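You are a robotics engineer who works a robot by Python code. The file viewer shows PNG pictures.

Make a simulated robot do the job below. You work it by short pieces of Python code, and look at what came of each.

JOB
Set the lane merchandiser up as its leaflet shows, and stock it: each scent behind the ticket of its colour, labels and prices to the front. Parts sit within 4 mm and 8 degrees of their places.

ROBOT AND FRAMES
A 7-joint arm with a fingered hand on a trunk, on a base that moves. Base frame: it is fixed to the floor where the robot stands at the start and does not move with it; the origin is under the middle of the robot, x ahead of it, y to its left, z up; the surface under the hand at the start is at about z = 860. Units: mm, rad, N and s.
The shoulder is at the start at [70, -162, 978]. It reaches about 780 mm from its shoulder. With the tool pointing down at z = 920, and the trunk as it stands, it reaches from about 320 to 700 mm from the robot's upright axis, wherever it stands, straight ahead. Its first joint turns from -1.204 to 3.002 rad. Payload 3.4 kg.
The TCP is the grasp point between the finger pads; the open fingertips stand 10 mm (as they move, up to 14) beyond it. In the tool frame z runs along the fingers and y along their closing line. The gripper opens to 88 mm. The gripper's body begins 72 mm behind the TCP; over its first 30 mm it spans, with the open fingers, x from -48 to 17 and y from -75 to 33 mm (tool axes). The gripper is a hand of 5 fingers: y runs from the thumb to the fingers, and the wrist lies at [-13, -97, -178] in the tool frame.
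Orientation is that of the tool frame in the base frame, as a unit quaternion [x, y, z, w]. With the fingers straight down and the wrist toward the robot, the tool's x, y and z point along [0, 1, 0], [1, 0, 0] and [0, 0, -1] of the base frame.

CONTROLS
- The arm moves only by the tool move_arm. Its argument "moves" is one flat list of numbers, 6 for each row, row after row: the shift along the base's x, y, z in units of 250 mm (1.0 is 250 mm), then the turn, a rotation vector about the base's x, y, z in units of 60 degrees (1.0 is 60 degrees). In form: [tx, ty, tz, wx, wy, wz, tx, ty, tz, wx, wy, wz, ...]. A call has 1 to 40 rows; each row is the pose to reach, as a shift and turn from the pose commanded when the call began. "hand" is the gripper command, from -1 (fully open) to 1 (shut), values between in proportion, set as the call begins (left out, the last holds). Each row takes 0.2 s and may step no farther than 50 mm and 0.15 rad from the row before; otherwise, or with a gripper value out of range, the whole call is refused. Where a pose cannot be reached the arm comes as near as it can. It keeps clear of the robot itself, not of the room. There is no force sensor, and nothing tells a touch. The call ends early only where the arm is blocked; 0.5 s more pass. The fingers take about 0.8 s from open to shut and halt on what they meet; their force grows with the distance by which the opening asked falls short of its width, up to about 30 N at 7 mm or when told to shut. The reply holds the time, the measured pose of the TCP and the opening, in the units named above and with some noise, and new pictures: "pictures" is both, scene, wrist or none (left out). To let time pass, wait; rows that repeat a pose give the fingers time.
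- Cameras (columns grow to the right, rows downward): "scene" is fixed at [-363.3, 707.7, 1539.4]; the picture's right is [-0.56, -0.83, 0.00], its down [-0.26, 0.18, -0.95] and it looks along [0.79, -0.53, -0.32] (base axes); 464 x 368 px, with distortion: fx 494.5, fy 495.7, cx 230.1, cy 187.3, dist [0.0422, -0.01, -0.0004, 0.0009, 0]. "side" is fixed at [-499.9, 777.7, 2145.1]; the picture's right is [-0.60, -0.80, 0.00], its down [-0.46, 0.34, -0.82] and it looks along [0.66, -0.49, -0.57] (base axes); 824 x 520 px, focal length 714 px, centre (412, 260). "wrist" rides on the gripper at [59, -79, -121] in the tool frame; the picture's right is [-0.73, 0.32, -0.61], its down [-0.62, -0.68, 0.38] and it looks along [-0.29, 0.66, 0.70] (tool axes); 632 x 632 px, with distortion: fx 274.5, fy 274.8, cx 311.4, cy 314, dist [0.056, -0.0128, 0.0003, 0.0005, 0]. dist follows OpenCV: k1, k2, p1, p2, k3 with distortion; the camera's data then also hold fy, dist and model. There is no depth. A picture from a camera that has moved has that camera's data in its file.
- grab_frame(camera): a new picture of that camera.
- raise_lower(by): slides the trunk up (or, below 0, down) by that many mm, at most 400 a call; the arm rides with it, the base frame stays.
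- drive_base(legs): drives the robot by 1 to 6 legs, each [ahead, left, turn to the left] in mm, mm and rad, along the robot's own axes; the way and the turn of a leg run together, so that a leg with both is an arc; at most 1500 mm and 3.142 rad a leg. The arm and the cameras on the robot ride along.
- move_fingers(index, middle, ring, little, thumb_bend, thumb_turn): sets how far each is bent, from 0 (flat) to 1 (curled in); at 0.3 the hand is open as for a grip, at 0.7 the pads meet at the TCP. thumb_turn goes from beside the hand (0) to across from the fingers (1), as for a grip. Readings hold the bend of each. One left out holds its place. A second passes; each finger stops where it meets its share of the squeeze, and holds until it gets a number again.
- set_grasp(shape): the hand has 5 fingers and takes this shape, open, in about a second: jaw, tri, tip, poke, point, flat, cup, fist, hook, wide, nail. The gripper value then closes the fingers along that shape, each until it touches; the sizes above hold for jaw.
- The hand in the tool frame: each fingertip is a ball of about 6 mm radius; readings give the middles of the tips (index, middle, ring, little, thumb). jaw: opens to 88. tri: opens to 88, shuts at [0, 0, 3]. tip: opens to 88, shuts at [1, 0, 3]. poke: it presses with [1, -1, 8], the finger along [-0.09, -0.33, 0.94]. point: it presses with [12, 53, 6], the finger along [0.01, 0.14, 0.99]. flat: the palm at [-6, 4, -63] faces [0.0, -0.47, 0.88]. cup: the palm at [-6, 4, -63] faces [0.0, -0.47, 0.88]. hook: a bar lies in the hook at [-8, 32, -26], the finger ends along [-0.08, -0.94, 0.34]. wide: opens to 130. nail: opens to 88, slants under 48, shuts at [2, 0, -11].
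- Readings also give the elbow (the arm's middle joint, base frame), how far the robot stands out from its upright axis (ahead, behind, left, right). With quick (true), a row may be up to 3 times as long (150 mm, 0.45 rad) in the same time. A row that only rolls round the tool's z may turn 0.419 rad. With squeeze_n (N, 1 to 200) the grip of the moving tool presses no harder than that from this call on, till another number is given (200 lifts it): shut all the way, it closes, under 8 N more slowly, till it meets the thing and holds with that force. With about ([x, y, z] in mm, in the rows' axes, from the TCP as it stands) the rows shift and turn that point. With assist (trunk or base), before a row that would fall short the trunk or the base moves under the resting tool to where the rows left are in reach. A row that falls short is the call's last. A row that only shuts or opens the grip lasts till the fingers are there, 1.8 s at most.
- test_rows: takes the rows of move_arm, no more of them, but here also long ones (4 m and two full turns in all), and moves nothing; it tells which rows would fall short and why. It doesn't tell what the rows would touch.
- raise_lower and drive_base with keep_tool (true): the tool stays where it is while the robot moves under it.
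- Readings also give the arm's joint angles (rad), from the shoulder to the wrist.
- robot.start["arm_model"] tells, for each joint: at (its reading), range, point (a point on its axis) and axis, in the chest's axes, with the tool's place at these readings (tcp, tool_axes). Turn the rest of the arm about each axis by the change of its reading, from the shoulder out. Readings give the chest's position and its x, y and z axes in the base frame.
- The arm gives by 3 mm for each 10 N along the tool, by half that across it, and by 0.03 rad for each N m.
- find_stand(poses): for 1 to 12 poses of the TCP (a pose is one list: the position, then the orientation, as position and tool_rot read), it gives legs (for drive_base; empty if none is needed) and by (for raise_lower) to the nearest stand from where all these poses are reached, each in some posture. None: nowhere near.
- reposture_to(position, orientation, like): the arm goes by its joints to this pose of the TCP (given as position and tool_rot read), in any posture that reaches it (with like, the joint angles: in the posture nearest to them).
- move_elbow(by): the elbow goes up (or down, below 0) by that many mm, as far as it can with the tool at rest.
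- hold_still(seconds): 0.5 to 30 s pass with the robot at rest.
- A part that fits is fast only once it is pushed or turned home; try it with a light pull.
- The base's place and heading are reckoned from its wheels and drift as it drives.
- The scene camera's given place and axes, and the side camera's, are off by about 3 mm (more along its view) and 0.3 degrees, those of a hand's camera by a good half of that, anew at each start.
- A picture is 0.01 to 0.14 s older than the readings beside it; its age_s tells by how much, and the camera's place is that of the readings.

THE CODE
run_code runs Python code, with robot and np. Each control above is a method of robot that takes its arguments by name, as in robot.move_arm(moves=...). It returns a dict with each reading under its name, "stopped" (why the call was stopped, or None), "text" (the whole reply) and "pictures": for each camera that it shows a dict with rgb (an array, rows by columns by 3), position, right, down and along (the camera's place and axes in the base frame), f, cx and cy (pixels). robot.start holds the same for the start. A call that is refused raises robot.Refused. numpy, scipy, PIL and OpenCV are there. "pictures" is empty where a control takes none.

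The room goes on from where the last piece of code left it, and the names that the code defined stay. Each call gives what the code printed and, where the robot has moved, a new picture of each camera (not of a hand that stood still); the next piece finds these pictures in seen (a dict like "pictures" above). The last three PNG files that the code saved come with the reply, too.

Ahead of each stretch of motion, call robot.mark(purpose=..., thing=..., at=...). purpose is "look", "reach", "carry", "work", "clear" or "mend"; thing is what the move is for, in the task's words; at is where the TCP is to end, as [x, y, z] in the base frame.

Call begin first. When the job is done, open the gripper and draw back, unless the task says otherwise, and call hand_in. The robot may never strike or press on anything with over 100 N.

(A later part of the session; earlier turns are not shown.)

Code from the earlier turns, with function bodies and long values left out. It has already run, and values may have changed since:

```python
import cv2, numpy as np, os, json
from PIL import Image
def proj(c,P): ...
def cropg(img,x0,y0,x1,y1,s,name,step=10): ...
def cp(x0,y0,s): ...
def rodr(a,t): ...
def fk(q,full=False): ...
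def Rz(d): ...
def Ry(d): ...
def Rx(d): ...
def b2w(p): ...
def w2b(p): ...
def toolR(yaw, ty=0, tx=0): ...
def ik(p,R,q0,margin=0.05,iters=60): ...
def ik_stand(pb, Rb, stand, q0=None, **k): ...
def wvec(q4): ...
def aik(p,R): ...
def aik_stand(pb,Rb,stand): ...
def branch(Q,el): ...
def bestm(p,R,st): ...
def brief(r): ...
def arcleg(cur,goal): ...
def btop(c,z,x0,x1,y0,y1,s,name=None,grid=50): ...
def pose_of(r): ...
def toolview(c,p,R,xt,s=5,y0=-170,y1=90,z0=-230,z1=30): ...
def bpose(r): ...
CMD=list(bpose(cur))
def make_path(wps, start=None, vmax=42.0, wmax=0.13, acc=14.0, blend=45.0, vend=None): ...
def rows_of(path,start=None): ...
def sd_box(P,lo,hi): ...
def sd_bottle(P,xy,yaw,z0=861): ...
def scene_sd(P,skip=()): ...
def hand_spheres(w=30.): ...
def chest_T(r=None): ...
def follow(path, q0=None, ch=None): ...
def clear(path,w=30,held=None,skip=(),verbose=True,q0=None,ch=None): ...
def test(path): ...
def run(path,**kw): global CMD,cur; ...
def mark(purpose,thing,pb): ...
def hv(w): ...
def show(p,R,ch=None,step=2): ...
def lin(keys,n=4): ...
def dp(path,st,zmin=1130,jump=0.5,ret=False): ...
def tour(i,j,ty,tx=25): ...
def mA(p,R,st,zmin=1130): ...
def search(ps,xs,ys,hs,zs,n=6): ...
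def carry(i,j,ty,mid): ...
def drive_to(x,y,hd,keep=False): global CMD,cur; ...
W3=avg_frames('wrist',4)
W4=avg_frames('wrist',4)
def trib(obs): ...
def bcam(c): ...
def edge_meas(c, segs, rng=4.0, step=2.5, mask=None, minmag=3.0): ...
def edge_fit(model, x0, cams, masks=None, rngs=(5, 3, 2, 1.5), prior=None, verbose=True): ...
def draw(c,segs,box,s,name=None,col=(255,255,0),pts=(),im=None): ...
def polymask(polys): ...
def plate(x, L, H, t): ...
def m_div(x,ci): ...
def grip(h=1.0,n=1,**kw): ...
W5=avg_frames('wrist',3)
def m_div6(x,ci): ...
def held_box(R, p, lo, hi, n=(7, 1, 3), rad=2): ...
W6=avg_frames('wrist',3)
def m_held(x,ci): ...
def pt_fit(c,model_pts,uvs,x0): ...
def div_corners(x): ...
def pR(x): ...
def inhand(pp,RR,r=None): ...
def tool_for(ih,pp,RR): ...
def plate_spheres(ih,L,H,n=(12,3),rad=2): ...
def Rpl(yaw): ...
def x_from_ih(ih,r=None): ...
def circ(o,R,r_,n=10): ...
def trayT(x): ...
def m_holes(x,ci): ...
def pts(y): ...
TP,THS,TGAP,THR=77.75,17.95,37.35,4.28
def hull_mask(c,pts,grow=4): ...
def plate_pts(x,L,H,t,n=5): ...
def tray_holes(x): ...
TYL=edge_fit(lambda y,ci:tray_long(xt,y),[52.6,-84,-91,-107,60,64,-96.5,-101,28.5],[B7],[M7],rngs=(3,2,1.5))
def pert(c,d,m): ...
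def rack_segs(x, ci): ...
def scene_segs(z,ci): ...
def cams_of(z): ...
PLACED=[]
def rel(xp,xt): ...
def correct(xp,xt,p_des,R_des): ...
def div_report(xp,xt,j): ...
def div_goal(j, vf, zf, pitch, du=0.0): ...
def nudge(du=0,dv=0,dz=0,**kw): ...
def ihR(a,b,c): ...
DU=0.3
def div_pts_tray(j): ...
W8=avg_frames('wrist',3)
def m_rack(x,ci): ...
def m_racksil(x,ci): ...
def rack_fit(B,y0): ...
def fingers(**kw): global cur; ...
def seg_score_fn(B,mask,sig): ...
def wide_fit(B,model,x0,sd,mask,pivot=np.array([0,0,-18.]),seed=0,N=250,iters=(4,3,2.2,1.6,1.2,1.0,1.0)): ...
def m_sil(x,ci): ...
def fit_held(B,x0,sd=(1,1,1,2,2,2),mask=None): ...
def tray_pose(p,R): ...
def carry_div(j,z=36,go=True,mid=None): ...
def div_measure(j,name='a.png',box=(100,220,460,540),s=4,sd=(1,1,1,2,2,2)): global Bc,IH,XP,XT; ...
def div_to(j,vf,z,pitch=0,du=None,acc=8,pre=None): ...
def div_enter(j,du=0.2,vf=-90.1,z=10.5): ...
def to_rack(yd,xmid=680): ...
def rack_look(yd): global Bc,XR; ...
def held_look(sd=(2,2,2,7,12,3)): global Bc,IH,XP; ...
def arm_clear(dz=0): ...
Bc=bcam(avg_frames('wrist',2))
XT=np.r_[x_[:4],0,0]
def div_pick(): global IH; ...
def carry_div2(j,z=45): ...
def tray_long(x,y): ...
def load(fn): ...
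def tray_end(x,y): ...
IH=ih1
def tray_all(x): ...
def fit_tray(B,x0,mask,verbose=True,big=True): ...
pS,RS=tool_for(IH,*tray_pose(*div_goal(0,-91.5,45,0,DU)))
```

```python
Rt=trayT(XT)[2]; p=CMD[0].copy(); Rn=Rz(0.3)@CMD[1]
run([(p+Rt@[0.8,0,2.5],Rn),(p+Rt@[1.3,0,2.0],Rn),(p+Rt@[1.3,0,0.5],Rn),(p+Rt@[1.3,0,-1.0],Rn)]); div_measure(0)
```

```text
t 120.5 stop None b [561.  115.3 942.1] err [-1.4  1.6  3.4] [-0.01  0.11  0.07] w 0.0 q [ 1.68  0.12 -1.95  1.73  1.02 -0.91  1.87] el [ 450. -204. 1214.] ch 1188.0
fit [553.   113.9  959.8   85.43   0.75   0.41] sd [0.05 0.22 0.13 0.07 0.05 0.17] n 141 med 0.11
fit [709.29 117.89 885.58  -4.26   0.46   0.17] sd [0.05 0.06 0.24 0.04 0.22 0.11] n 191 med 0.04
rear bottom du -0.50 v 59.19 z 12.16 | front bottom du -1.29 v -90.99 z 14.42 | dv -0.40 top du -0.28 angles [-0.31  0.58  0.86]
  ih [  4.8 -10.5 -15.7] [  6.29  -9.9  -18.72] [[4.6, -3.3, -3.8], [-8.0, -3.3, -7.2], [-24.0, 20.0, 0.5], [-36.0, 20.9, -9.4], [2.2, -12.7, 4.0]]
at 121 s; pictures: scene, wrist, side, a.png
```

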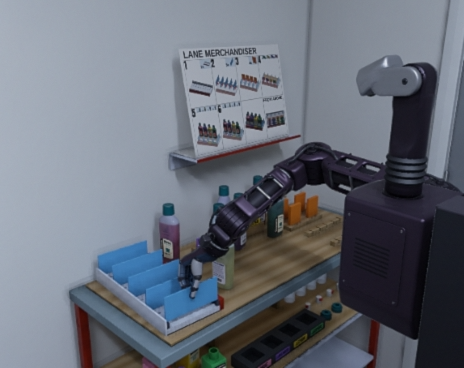

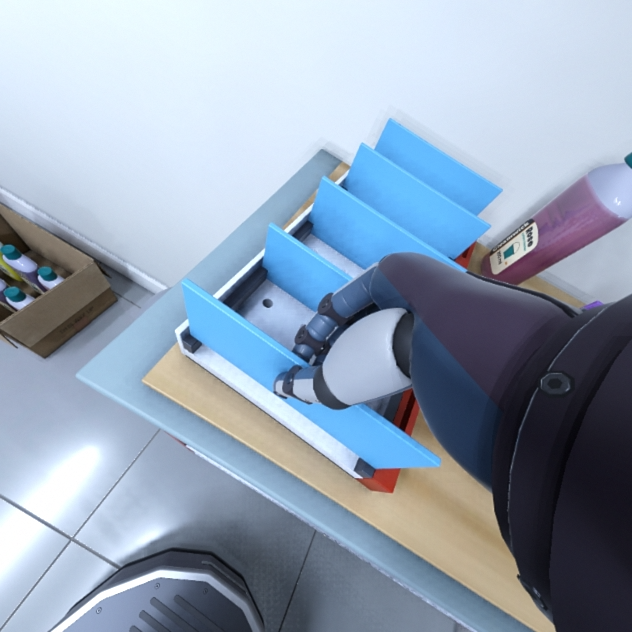

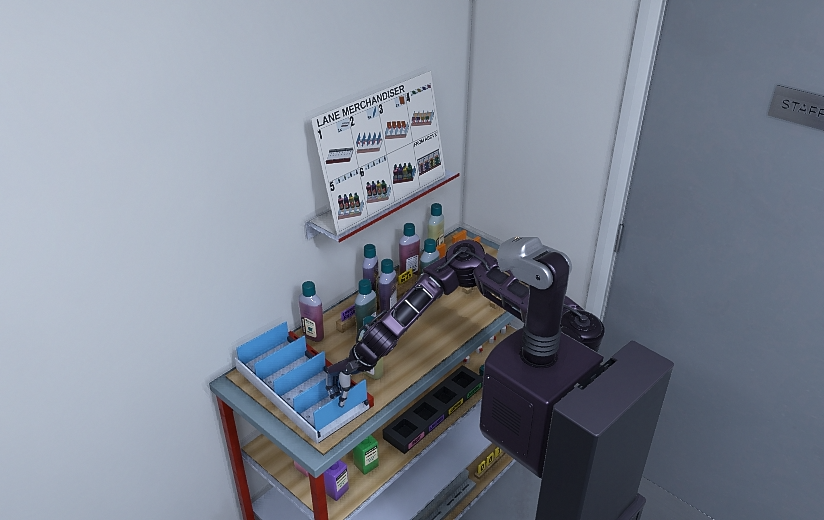

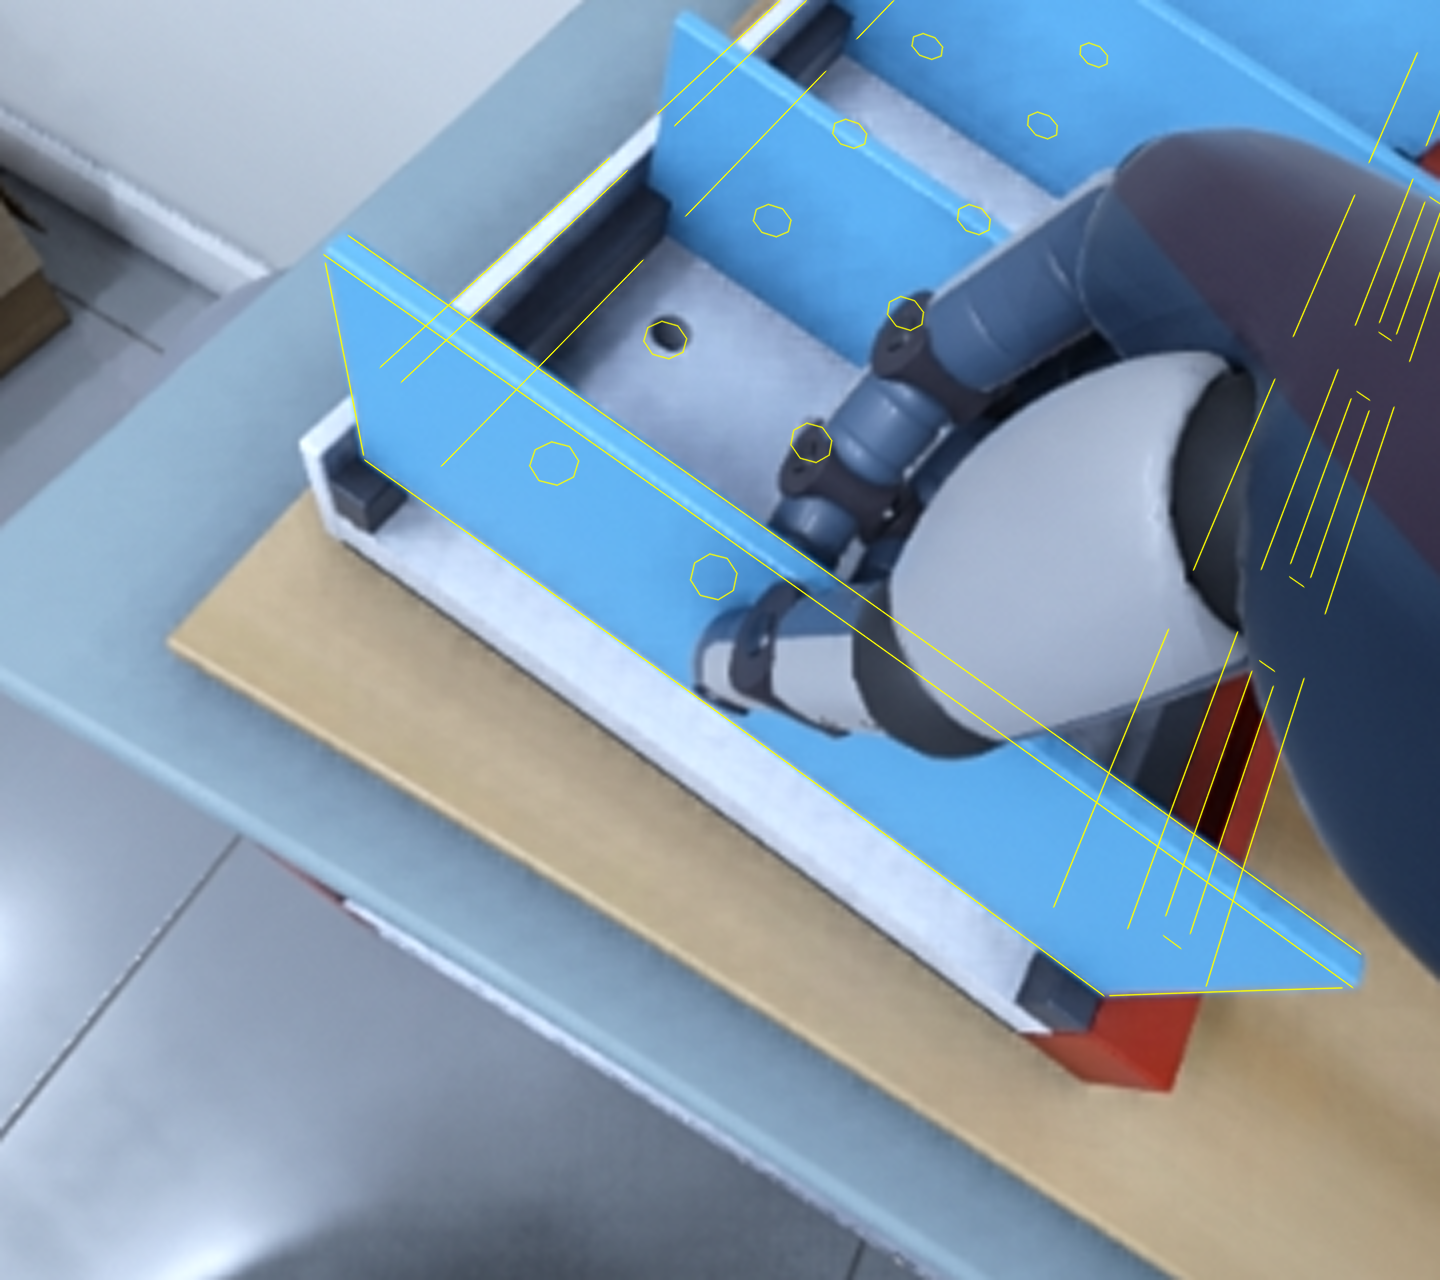

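```python
import glob,os
fs=sorted(glob.glob('pics/*_wrist.json'),key=os.path.getmtime); print(fs[-20:])
```

```text
['pics/085_wrist.json', 'pics/305_wrist.json', 'pics/185_wrist.json', 'pics/062_wrist.json', 'pics/235_wrist.json', 'pics/095_wrist.json', 'pics/148_wrist.json', 'pics/167_wrist.json', 'pics/134_wrist.json', 'pics/241_wrist.json', 'pics/267_wrist.json', 'pics/129_wrist.json', 'pics/099_wrist.json', 'pics/061_wrist.json', 'pics/312_wrist.json', 'pics/281_wrist.json', 'pics/159_wrist.json', 'pics/067_wrist.json', 'pics/263_wrist.json', 'pics/238_wrist.json']
at 121 s; pictures: none, as the robot has not moved
```

```python
fs=sorted(glob.glob('pics/*_wrist.json')); 
for f_ in fs[-20:]:
    c=bcam(load(f_)); print(f_,np.round(c['position'],1))
```

```text
pics/291_wrist.json [ 629.6 -560.3 1085.3]
pics/292_wrist.json [ 629.6 -560.3 1085.3]
pics/293_wrist.json [ 629.6 -560.3 1085.3]
pics/296_wrist.json [ 631.5 -559.4 1041.3]
pics/299_wrist.json [ 501.   133.7 1115.9]
pics/300_wrist.json [ 501.   133.7 1115.9]
pics/301_wrist.json [ 501.   133.7 1115.9]
pics/302_wrist.json [ 501.   133.7 1115.9]
pics/304_wrist.json [ 500.3  126.2 1092.7]
pics/305_wrist.json [ 500.3  126.2 1092.7]
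pics/306_wrist.json [ 500.3  126.2 1092.7]
pics/307_wrist.json [ 500.3  126.2 1092.7]
pics/309_wrist.json [ 499.5  125.1 1086.8]
pics/310_wrist.json [ 499.5  125.1 1086.8]
pics/311_wrist.json [ 499.5  125.1 1086.8]
pics/312_wrist.json [ 499.5  125.1 1086.8]
pics/314_wrist.json [ 499.2  124.8 1085.8]
pics/315_wrist.json [ 499.2  124.8 1085.8]
pics/316_wrist.json [ 499.2  124.8 1085.8]
pics/317_wrist.json [ 499.2  124.8 1085.8]
at 121 s; pictures: none, as the robot has not moved
```

```python
def loadavg(ids):
    fr=[load(f'pics/{i:03d}_wrist.json') for i in ids]; c=dict(fr[0]); c['rgb']=np.mean([f['rgb'].astype(float) for f in fr],0).round().astype(np.uint8); return bcam(c)
Bh=loadavg([299,300,301,302]); xh=np.array([710.35,118.92,886.53,-4.36,0,0.1])
def slot0(x,sw=5.6):
    f,o,R=trayT(x); u0=-2*TP; S=[]
    for (va,vb) in((-91.2,-83.8),(52.6,60.2)):
        for (ua,ub) in((-167.57,u0-sw/2),(u0+sw/2,u0+15)):
            S+=[(f(ua,va,14),f(ub,va,14)),(f(ub,va,14),f(ub,vb,14)),(f(ub,vb,14),f(ua,vb,14)),(f(ua,vb,14),f(ua,va,14))]
    return S+[(f(-167.57,-106.6,14),f(-167.57,-91.2,14)),(f(-167.57,-106.6,14),f(-130,-106.6,14)),(f(-167.57,-84,0),f(-167.57,52,0))]
def gam(c,g=0.55):
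    d=dict(c); d['rgb']=(255*(c['rgb']/255.)**g).astype(np.uint8); return d
a=draw(gam(Bh),slot0(xh),(320,435,380,495),12); b=draw(gam(Bh),slot0(xh),(160,320,220,380),12)
c_=draw(gam(Bc),slot0(XT),(345,440,405,500),12); d_=draw(gam(Bc),slot0(XT),(165,310,225,370),12)
Image.fromarray(np.vstack([np.hstack([b,a]),np.hstack([d_,c_])])).save('a.png')
```

```text
at 121 s; pictures: a.png
```

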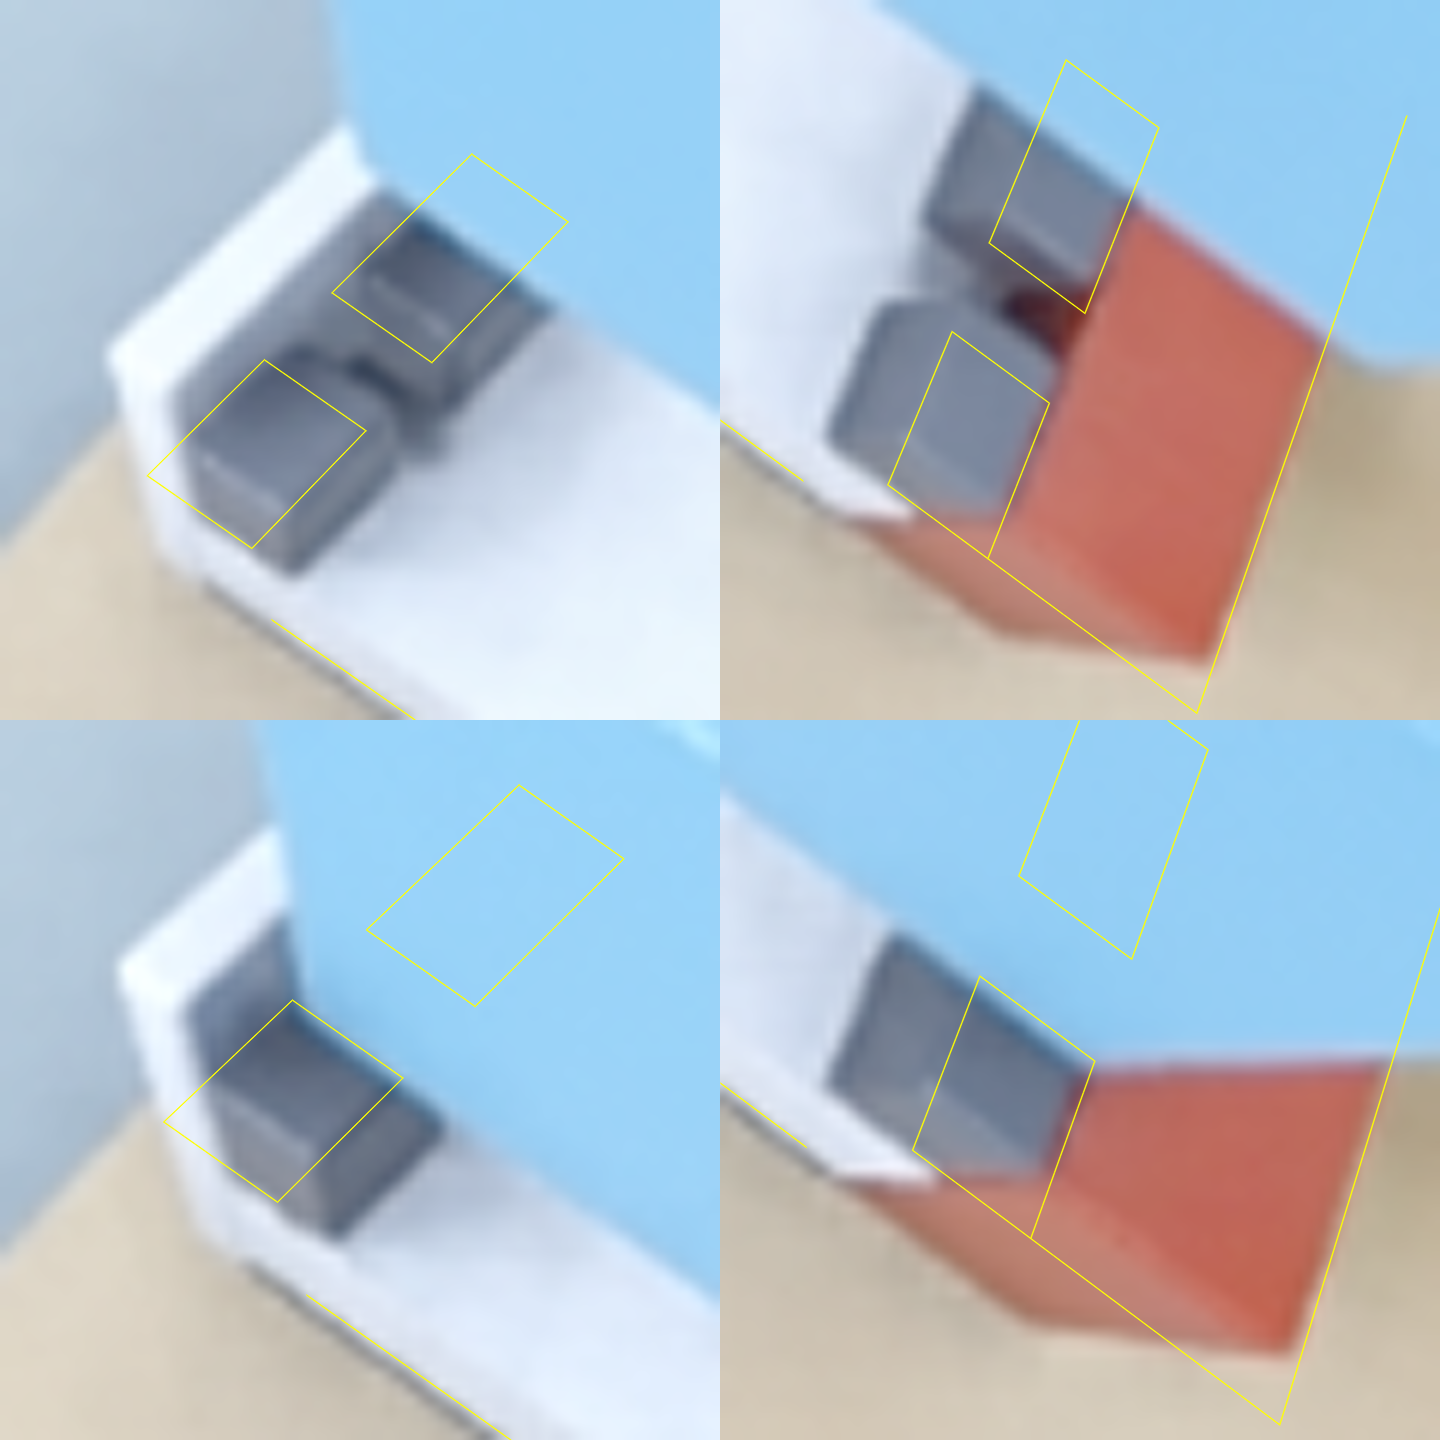

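```python
def trect(B,x,z,u0,u1,v0,v1,s,step=5,g=0.55):
    # rectified view on the tray plane z: image right = +u, image down = -v
    f,o,R=trayT(x); U,V=np.meshgrid(u0+(np.arange(int((u1-u0)*s))+.5)/s,v1-(np.arange(int((v1-v0)*s))+.5)/s)
    P=o+np.stack([U,V,np.full_like(U,z)],-1)@R.T; M=proj(B,P).astype(np.float32)
    im=cv2.remap(gam(B,g)['rgb'],M[...,0],M[...,1],cv2.INTER_CUBIC).copy()
    for u in np.arange(np.ceil(u0/step)*step,u1,step):
        X=int((u-u0)*s); cv2.line(im,(X,0),(X,10),(255,0,0),1); cv2.putText(im,str(int(u)),(X-14,22),0,0.4,(255,0,0),1)
        for v in np.arange(np.ceil(v0/step)*step,v1,step): cv2.drawMarker(im,(X,int((v1-v)*s)),(255,255,0),cv2.MARKER_CROSS,5,1)
    for v in np.arange(np.ceil(v0/step)*step,v1,step): cv2.putText(im,str(int(v)),(2,int((v1-v)*s)+4),0,0.4,(255,0,0),1)
    return im
Bm=loadavg([304,305,306,307]); xm=np.array([710.9,117.85,887.24,-4.25,0.3,0])
rows=[np.hstack([trect(B,x,14,-175,-145,42,68,20),trect(B,x,14,-175,-145,-100,-74,20)]) for B,x in((Bh,xh),(Bm,xm),(Bc,XT))]
Image.fromarray(np.vstack(rows)).save('a.png')
```

```text
at 121 s; pictures: a.png
```

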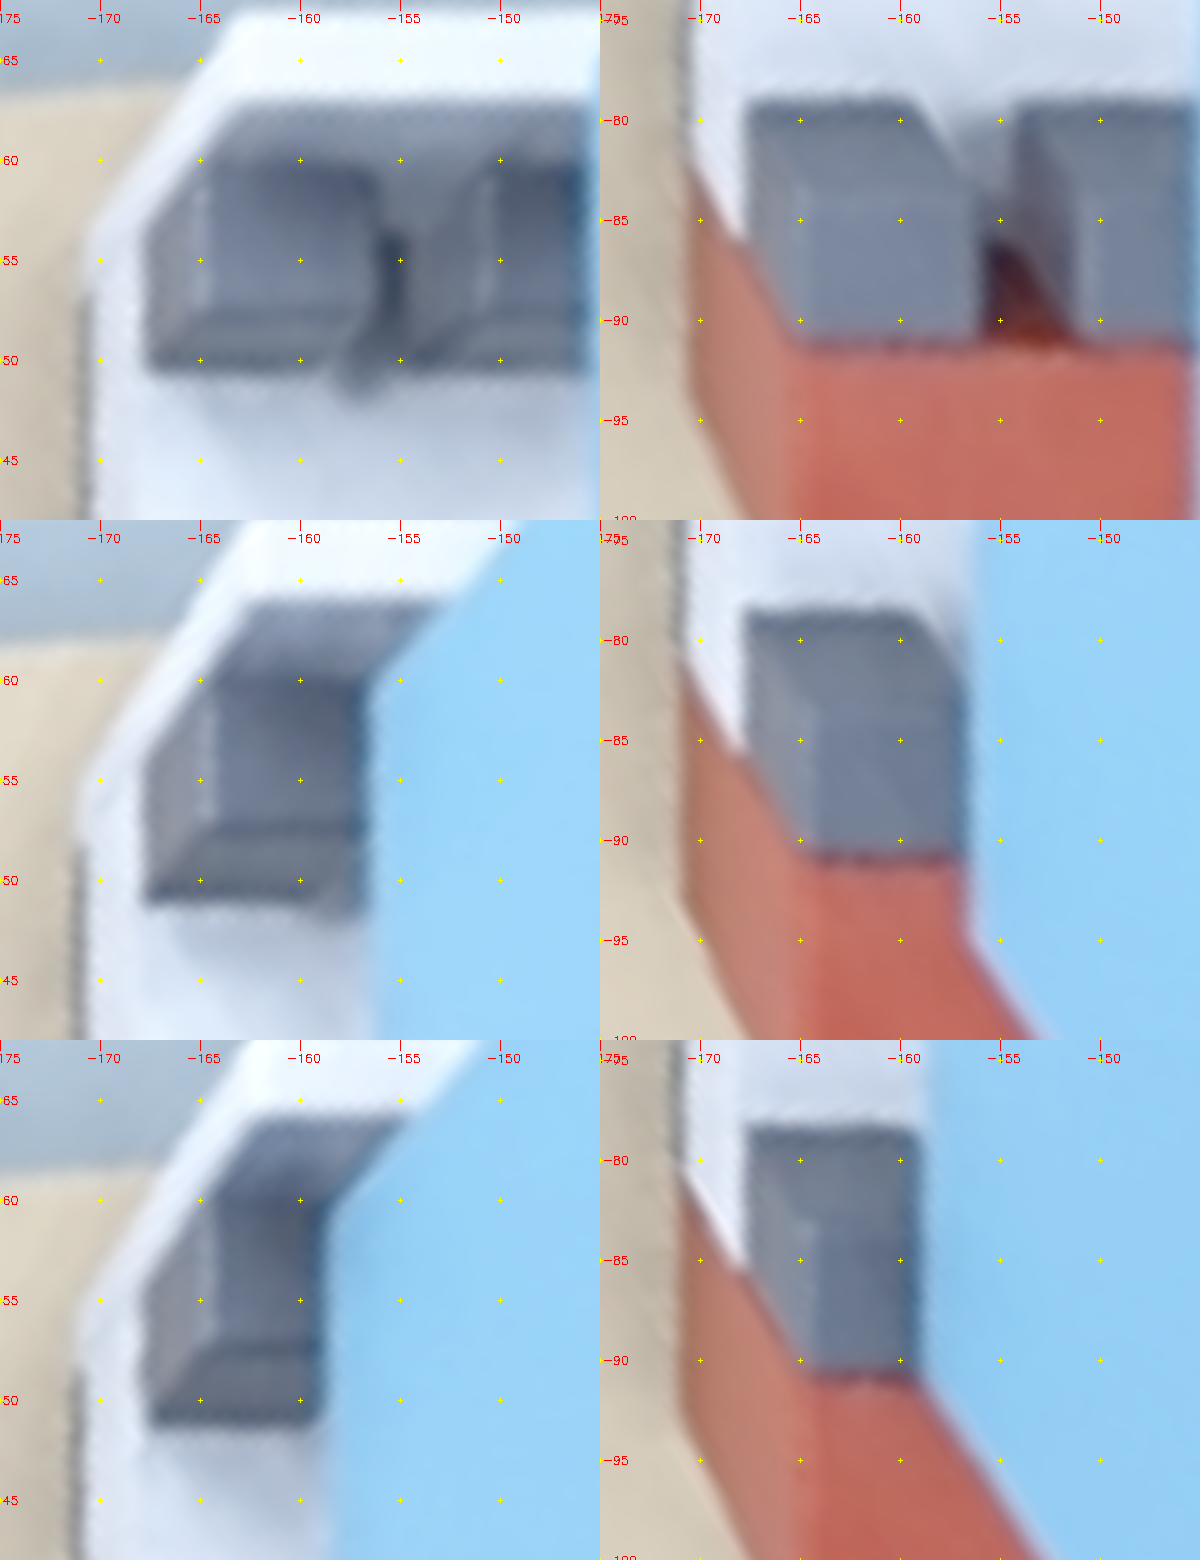

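```python
mark('mend','divider',CMD[0]+[3,0,-12])
Rt=trayT(XT)[2]; p=CMD[0].copy(); Rn=CMD[1]
run([(p+Rt@[0,0,4],Rn),(p+Rt@[1.2,0.3,6],Rn),(p+Rt@[2.8,0.4,6.2],Rn)]); div_measure(0,name=None)
Image.fromarray(np.hstack([trect(Bc,XT,14,-175,-145,42,68,20),trect(Bc,XT,14,-175,-145,-100,-74,20)])).save('a.png')
```

```text
t 121.5 stop None b [564.2 115.7 943.6] err [-0.9  2.  -1.3] [-0.09  0.18  0.16] w 0.0 q [ 1.69  0.11 -1.96  1.72  1.03 -0.9   1.87] el [ 450. -203. 1216.] ch 1190.7
fit [557.26 114.87 961.4   85.82   0.46  -0.08] sd [0.06 0.24 0.14 0.08 0.05 0.19] n 139 med 0.1
fit [710.71 118.79 885.58  -4.29   0.2   -0.02] sd [0.06 0.07 0.22 0.06 0.33 0.13] n 188 med 0.05
rear bottom du 2.15 v 59.84 z 15.16 | front bottom du 2.44 v -90.36 z 15.47 | dv 0.24 top du 2.80 angles [0.11 0.48 0.12]
  ih [  5.3  -9.5 -15.8] [  5.89 -10.14 -18.22] [[4.6, -3.3, -3.8], [-7.9, -3.3, -6.0], [-24.0, 20.0, 0.5], [-36.0, 20.9, -9.4], [2.2, -12.7, 4.0]]
at 121 s; pictures: scene, wrist, side, a.png
```

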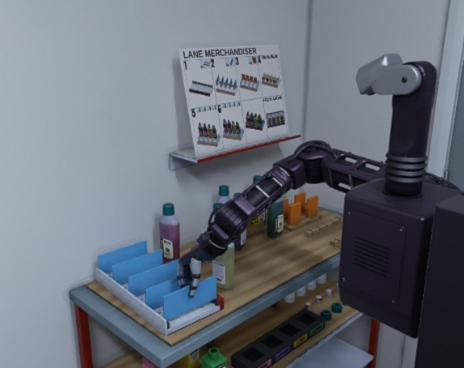

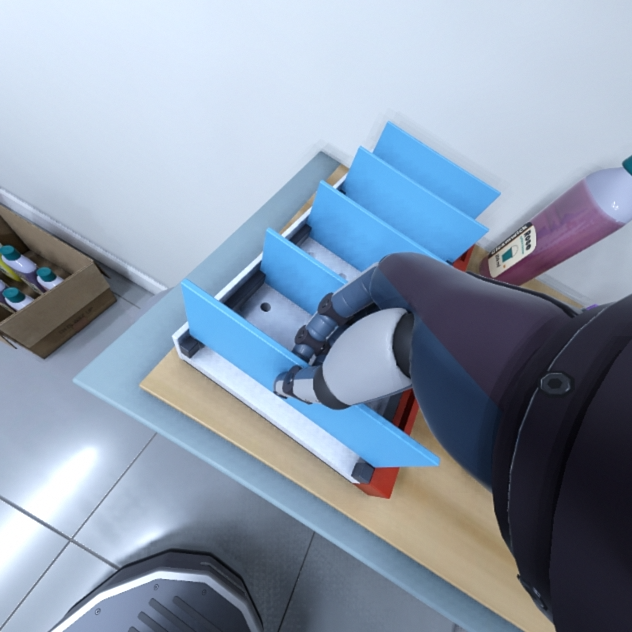

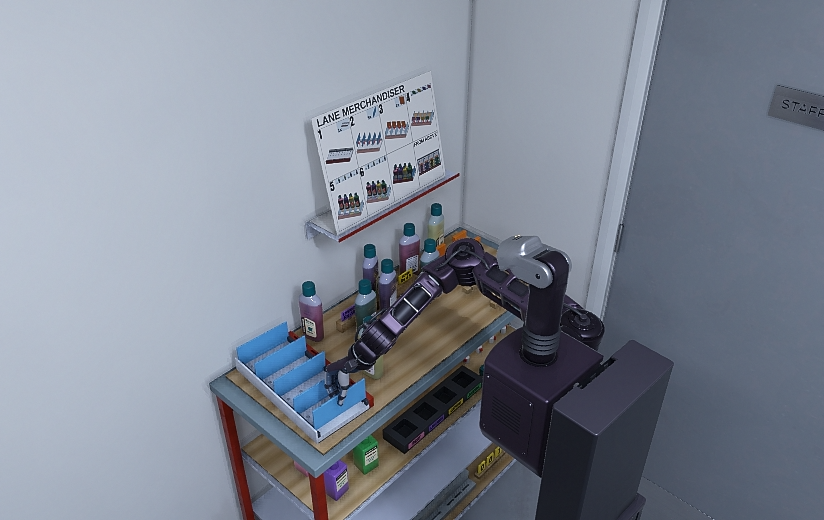

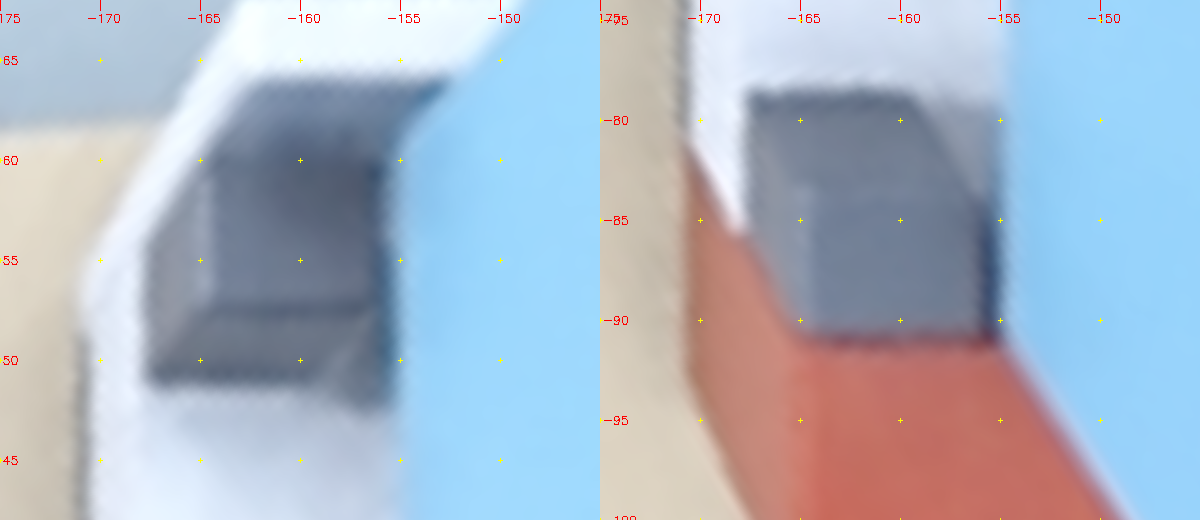

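```python
mark('carry','divider',CMD[0]+[0,0,-17])
nudge(du=0.3,dz=-7.5,acc=3); div_measure(0,name=None)
Image.fromarray(np.hstack([trect(Bc,XT,14,-175,-145,42,68,20),trect(Bc,XT,14,-175,-145,-100,-74,20)])).save('a.png')
```

```text
t 122.5 stop None b [564.7 115.9 936.4] err [-0.8  2.1 -1. ] [-0.01  0.11  0.07] w 0.0 q [ 1.67  0.1  -1.96  1.71  1.02 -0.89  1.87] el [ 451. -200. 1210.] ch 1190.6
fit [558.31 115.1  955.02  85.66   0.45   0.04] sd [0.06 0.26 0.14 0.08 0.05 0.21] n 139 med 0.1
fit [711.29 118.35 886.01  -4.31   0.4    0.08] sd [0.04 0.06 0.23 0.04 0.23 0.09] n 190 med 0.05
rear bottom du 2.75 v 60.38 z 7.74 | front bottom du 2.67 v -89.81 z 8.88 | dv 0.79 top du 3.10 angles [-0.03  0.37  0.44]
  ih [  5.6  -9.  -16.6] [  5.98 -10.12 -18.41] [[4.6, -3.3, -3.8], [-7.9, -3.3, -6.0], [-24.0, 20.0, 0.5], [-36.0, 20.9, -9.4], [2.2, -12.7, 4.0]]
at 123 s; pictures: scene, wrist, side, a.png
```

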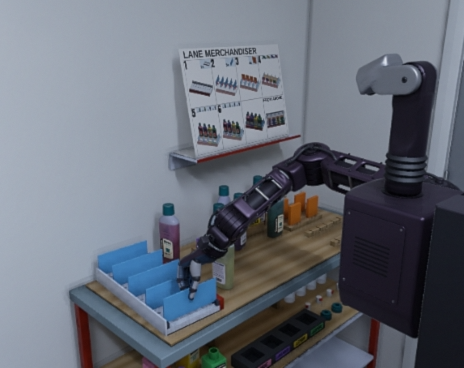

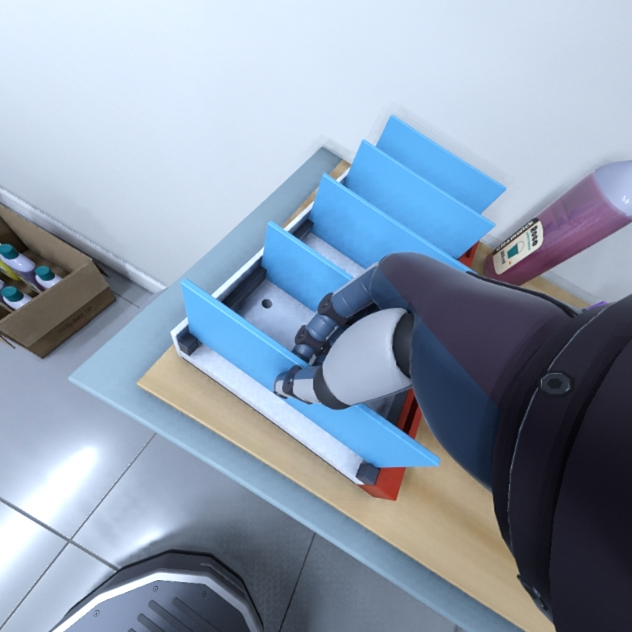

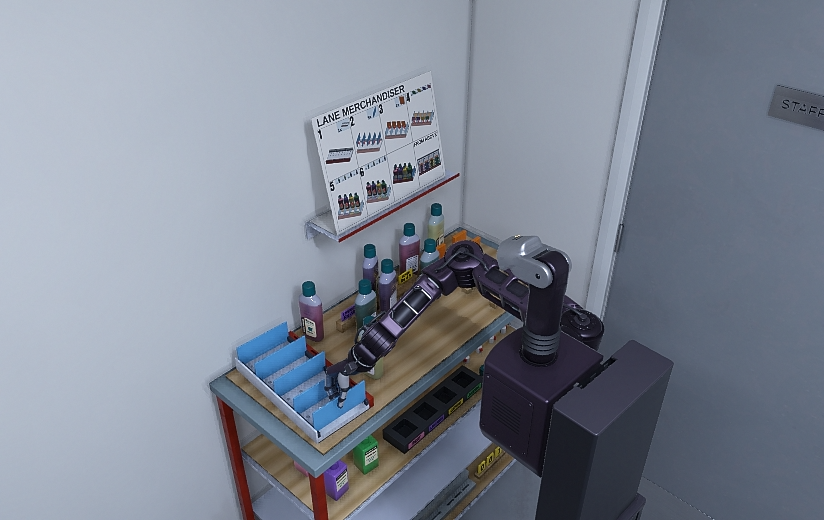

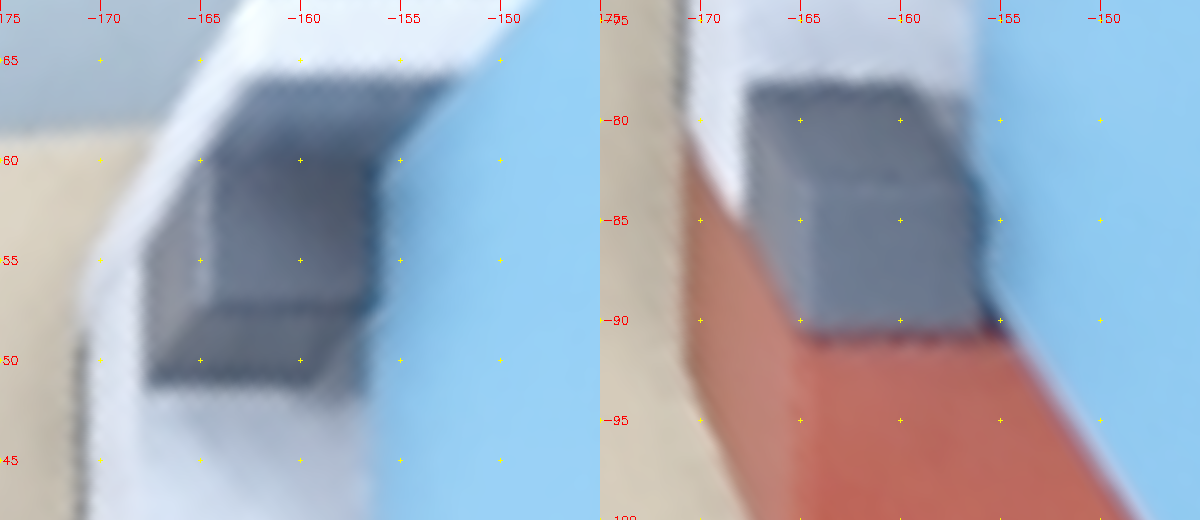

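```python
div_to(0,-90.3,-1.5,du=2.5,acc=5); div_measure(0,name=None)
Image.fromarray(np.hstack([trect(Bc,XT,14,-175,-145,42,68,20),trect(Bc,XT,14,-175,-145,-100,-74,20)])).save('a.png')
```

```text
t 123.4 stop None b [562.4 114.5 929.8] err [-2.6  1.4  2.2] [-0.05  0.09 -0.06] w 0.0 q [ 1.65  0.11 -1.97  1.71  0.97 -0.89  1.89] el [ 450. -200. 1203.] ch 1190.7
fit [557.07 112.66 945.78  85.72   0.04   0.24] sd [0.05 0.22 0.12 0.08 0.05 0.2 ] n 128 med 0.09
fit [710.34 116.77 885.66  -4.24   0.53   0.16] sd [0.04 0.06 0.23 0.04 0.19 0.09] n 195 med 0.05
rear bottom du 2.97 v 59.40 z -1.76 | front bottom du 2.85 v -90.78 z 0.25 | dv -0.19 top du 2.78 angles [-0.04 -0.12  0.77]
  ih [  3.8  -7.5 -14.7] [  5.82 -10.08 -19.04] [[4.6, -3.3, -3.8], [-7.9, -3.3, -6.0], [-24.0, 20.0, 0.5], [-36.0, 20.9, -9.4], [2.2, -12.7, 4.0]]
at 123 s; pictures: scene, wrist, side, a.png
```

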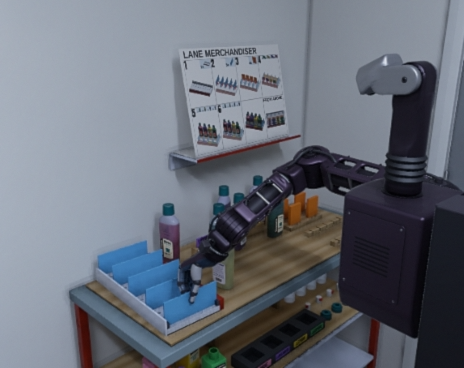

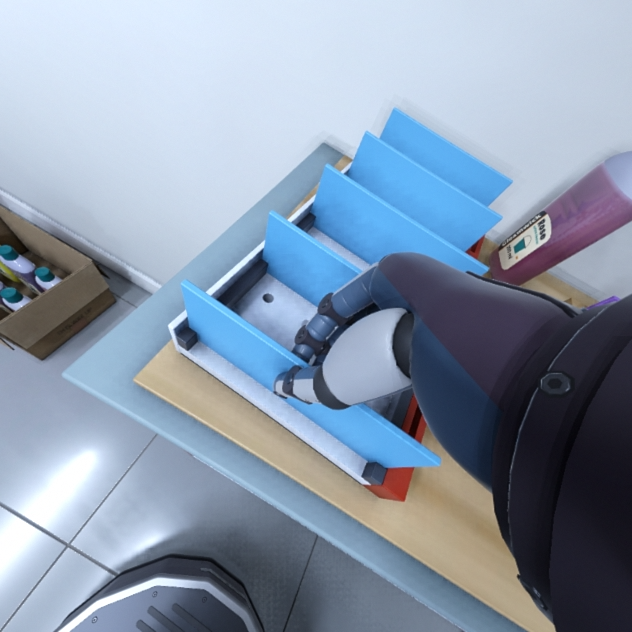

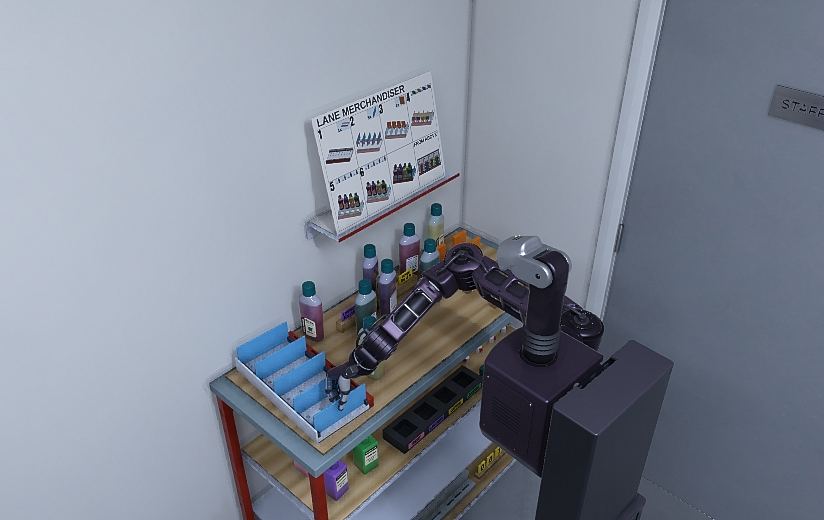

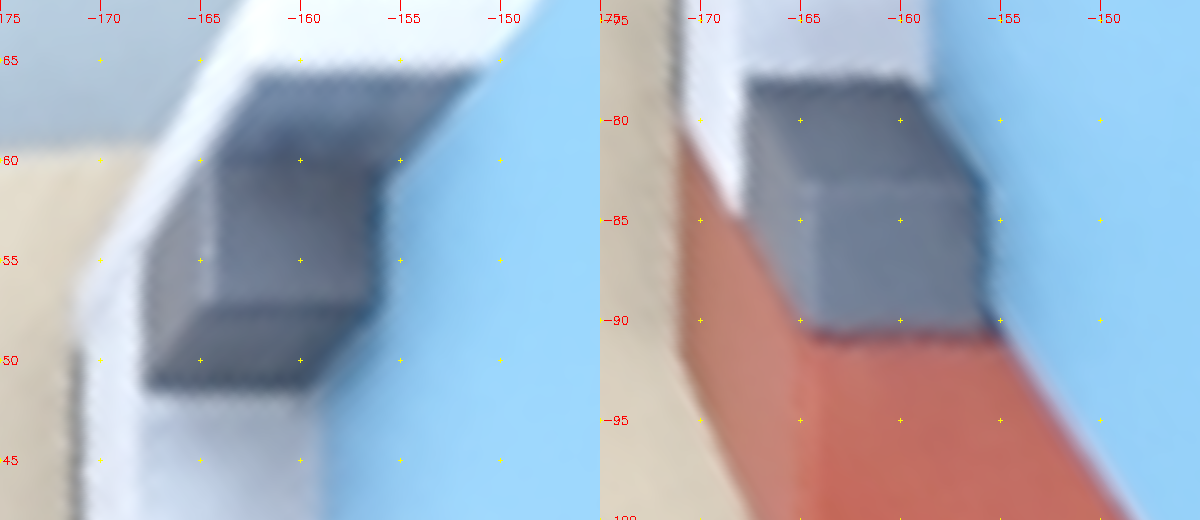

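```python
mark('clear','divider',CMD[0]+[0,0,60])
grip(hv(28)); PLACED.append(div_pts_tray(0))
def tray_all(x): return tray_holes(x)+tray_long(x,TYL)
for n in ['W3','W4','W5','W6','W7','W8','W9']:
    c=bcam(globals()[n]); print(n,np.round(c['position']),proj(c,[[770,-560,930]]).round())
for i in range(230,297):
    if os.path.exists(f'pics/{i:03d}_wrist.json'):
        c=bcam(load(f'pics/{i:03d}_wrist.json')); print(i,np.round(c['position']),proj(c,[[770,-560,930]]).round())
```

```text
t 124.9 stop None b [563.7 115.3 926.9] err [-1.2  2.3 -0.7] [-0.12  0.18 -0.04] w 28.7 q [ 1.64  0.11 -1.97  1.71  0.97 -0.89  1.89] el [ 450. -205. 1201.] ch 1190.6
  tips [[5.4, 19.8, 2.8], [-8.4, 19.4, 2.2], [-23.2, 20.2, 0.3], [-35.9, 21.7, -10.0], [0.2, -20.9, 1.6]] [0.58, 0.58, 0.57, 0.57, 0.57, 1.0]
W3 [ 619.  -56. 1545.] [[329. 455.]]
W4 [ 638. -416. 1099.] [[128. 212.]]
W5 [ 630. -414. 1048.] [[111. 133.]]
W6 [ 630. -413. 1119.] [[123. 225.]]
W7 [ 593.  110. 1086.] [[-10000. -10000.]]
W8 [ 635. -436. 1085.] [[ 63. 236.]]
W9 [ 634. -439. 1042.] [[ 44. 169.]]
230 [ 760.  102. 1064.] [[-10000. -10000.]]
231 [ 760.  102. 1064.] [[-10000. -10000.]]
232 [ 760.  102. 1064.] [[-10000. -10000.]]
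233 [ 760.  102. 1064.] [[-10000. -10000.]]
235 [ 759.  105. 1054.] [[-10000. -10000.]]
236 [ 759.  105. 1054.] [[-10000. -10000.]]
237 [ 759.  105. 1054.] [[-10000. -10000.]]
238 [ 759.  105. 1054.] [[-10000. -10000.]]
240 [ 756.  105. 1044.] [[-10000. -10000.]]
241 [ 756.  105. 1044.] [[-10000. -10000.]]
242 [ 756.  105. 1044.] [[-10000. -10000.]]
244 [ 758.  104. 1042.] [[-10000. -10000.]]
248 [ 596.   41. 1236.] [[601. 538.]]
249 [ 596.   41. 1236.] [[601. 538.]]
250 [ 596.   41. 1236.] [[601. 538.]]
252 [ 633. -519. 1083.] [[-131.  318.]]
253 [ 633. -519. 1083.] [[-131.  318.]]
254 [ 633. -519. 1083.] [[-131.  318.]]
255 [ 633. -519. 1083.] [[-131.  318.]]
260 [ 523.  129. 1091.] [[786. 573.]]
261 [ 523.  129. 1091.] [[786. 573.]]
262 [ 523.  129. 1091.] [[786. 573.]]
263 [ 523.  129. 1091.] [[786. 573.]]
266 [ 509.   98. 1056.] [[-10000. -10000.]]
267 [ 509.   98. 1056.] [[-10000. -10000.]]
268 [ 509.   98. 1056.] [[-10000. -10000.]]
269 [ 509.   98. 1056.] [[-10000. -10000.]]
270 [ 509.   98. 1056.] [[-10000. -10000.]]
271 [ 509.   98. 1056.] [[-10000. -10000.]]
272 [ 509.   98. 1056.] [[-10000. -10000.]]
274 [ 506.   97. 1043.] [[-10000. -10000.]]
275 [ 506.   97. 1043.] [[-10000. -10000.]]
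276 [ 506.   97. 1043.] [[-10000. -10000.]]
277 [ 506.   97. 1043.] [[-10000. -10000.]]
279 [ 507.  100. 1036.] [[-10000. -10000.]]
280 [ 507.  100. 1036.] [[-10000. -10000.]]
281 [ 507.  100. 1036.] [[-10000. -10000.]]
282 [ 507.  100. 1036.] [[-10000. -10000.]]
284 [ 506.   98. 1023.] [[-10000. -10000.]]
285 [ 506.   98. 1023.] [[-10000. -10000.]]
286 [ 506.   98. 1023.] [[-10000. -10000.]]
290 [ 630. -560. 1085.] [[-10000. -10000.]]
291 [ 630. -560. 1085.] [[-10000. -10000.]]
292 [ 630. -560. 1085.] [[-10000. -10000.]]
293 [ 630. -560. 1085.] [[-10000. -10000.]]
296 [ 632. -559. 1041.] [[-10000. -10000.]]
at 125 s; pictures: scene, wrist, side
```

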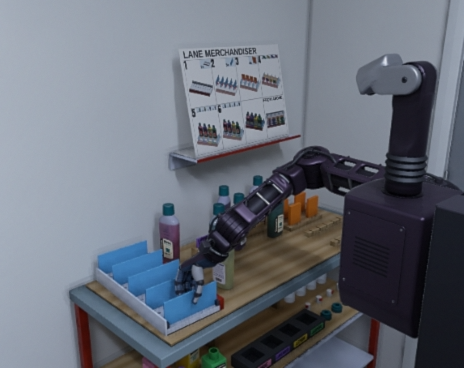

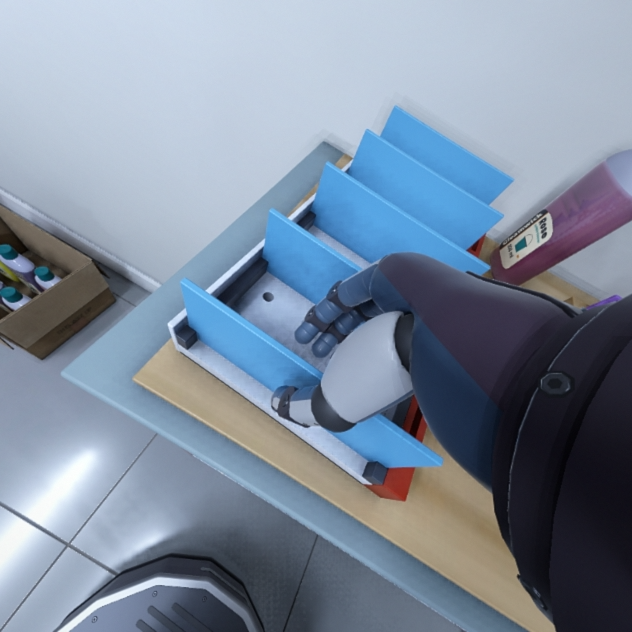

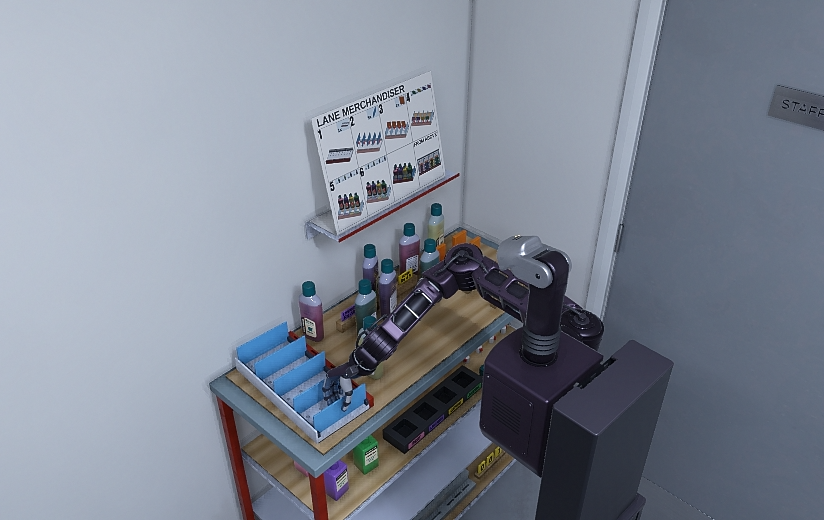

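```python
B4,B5,B6,B8,B3=[bcam(c) for c in (W4,W5,W6,W8,W3)]
cropg(B4['rgb'],0,100,280,380,5,'a.png'); cropg(B5['rgb'],0,20,280,300,5,'b.png'); cropg(B3['rgb'],270,400,390,520,10,'c.png')
```

```text
at 125 s; pictures: a.png, b.png, c.png
```

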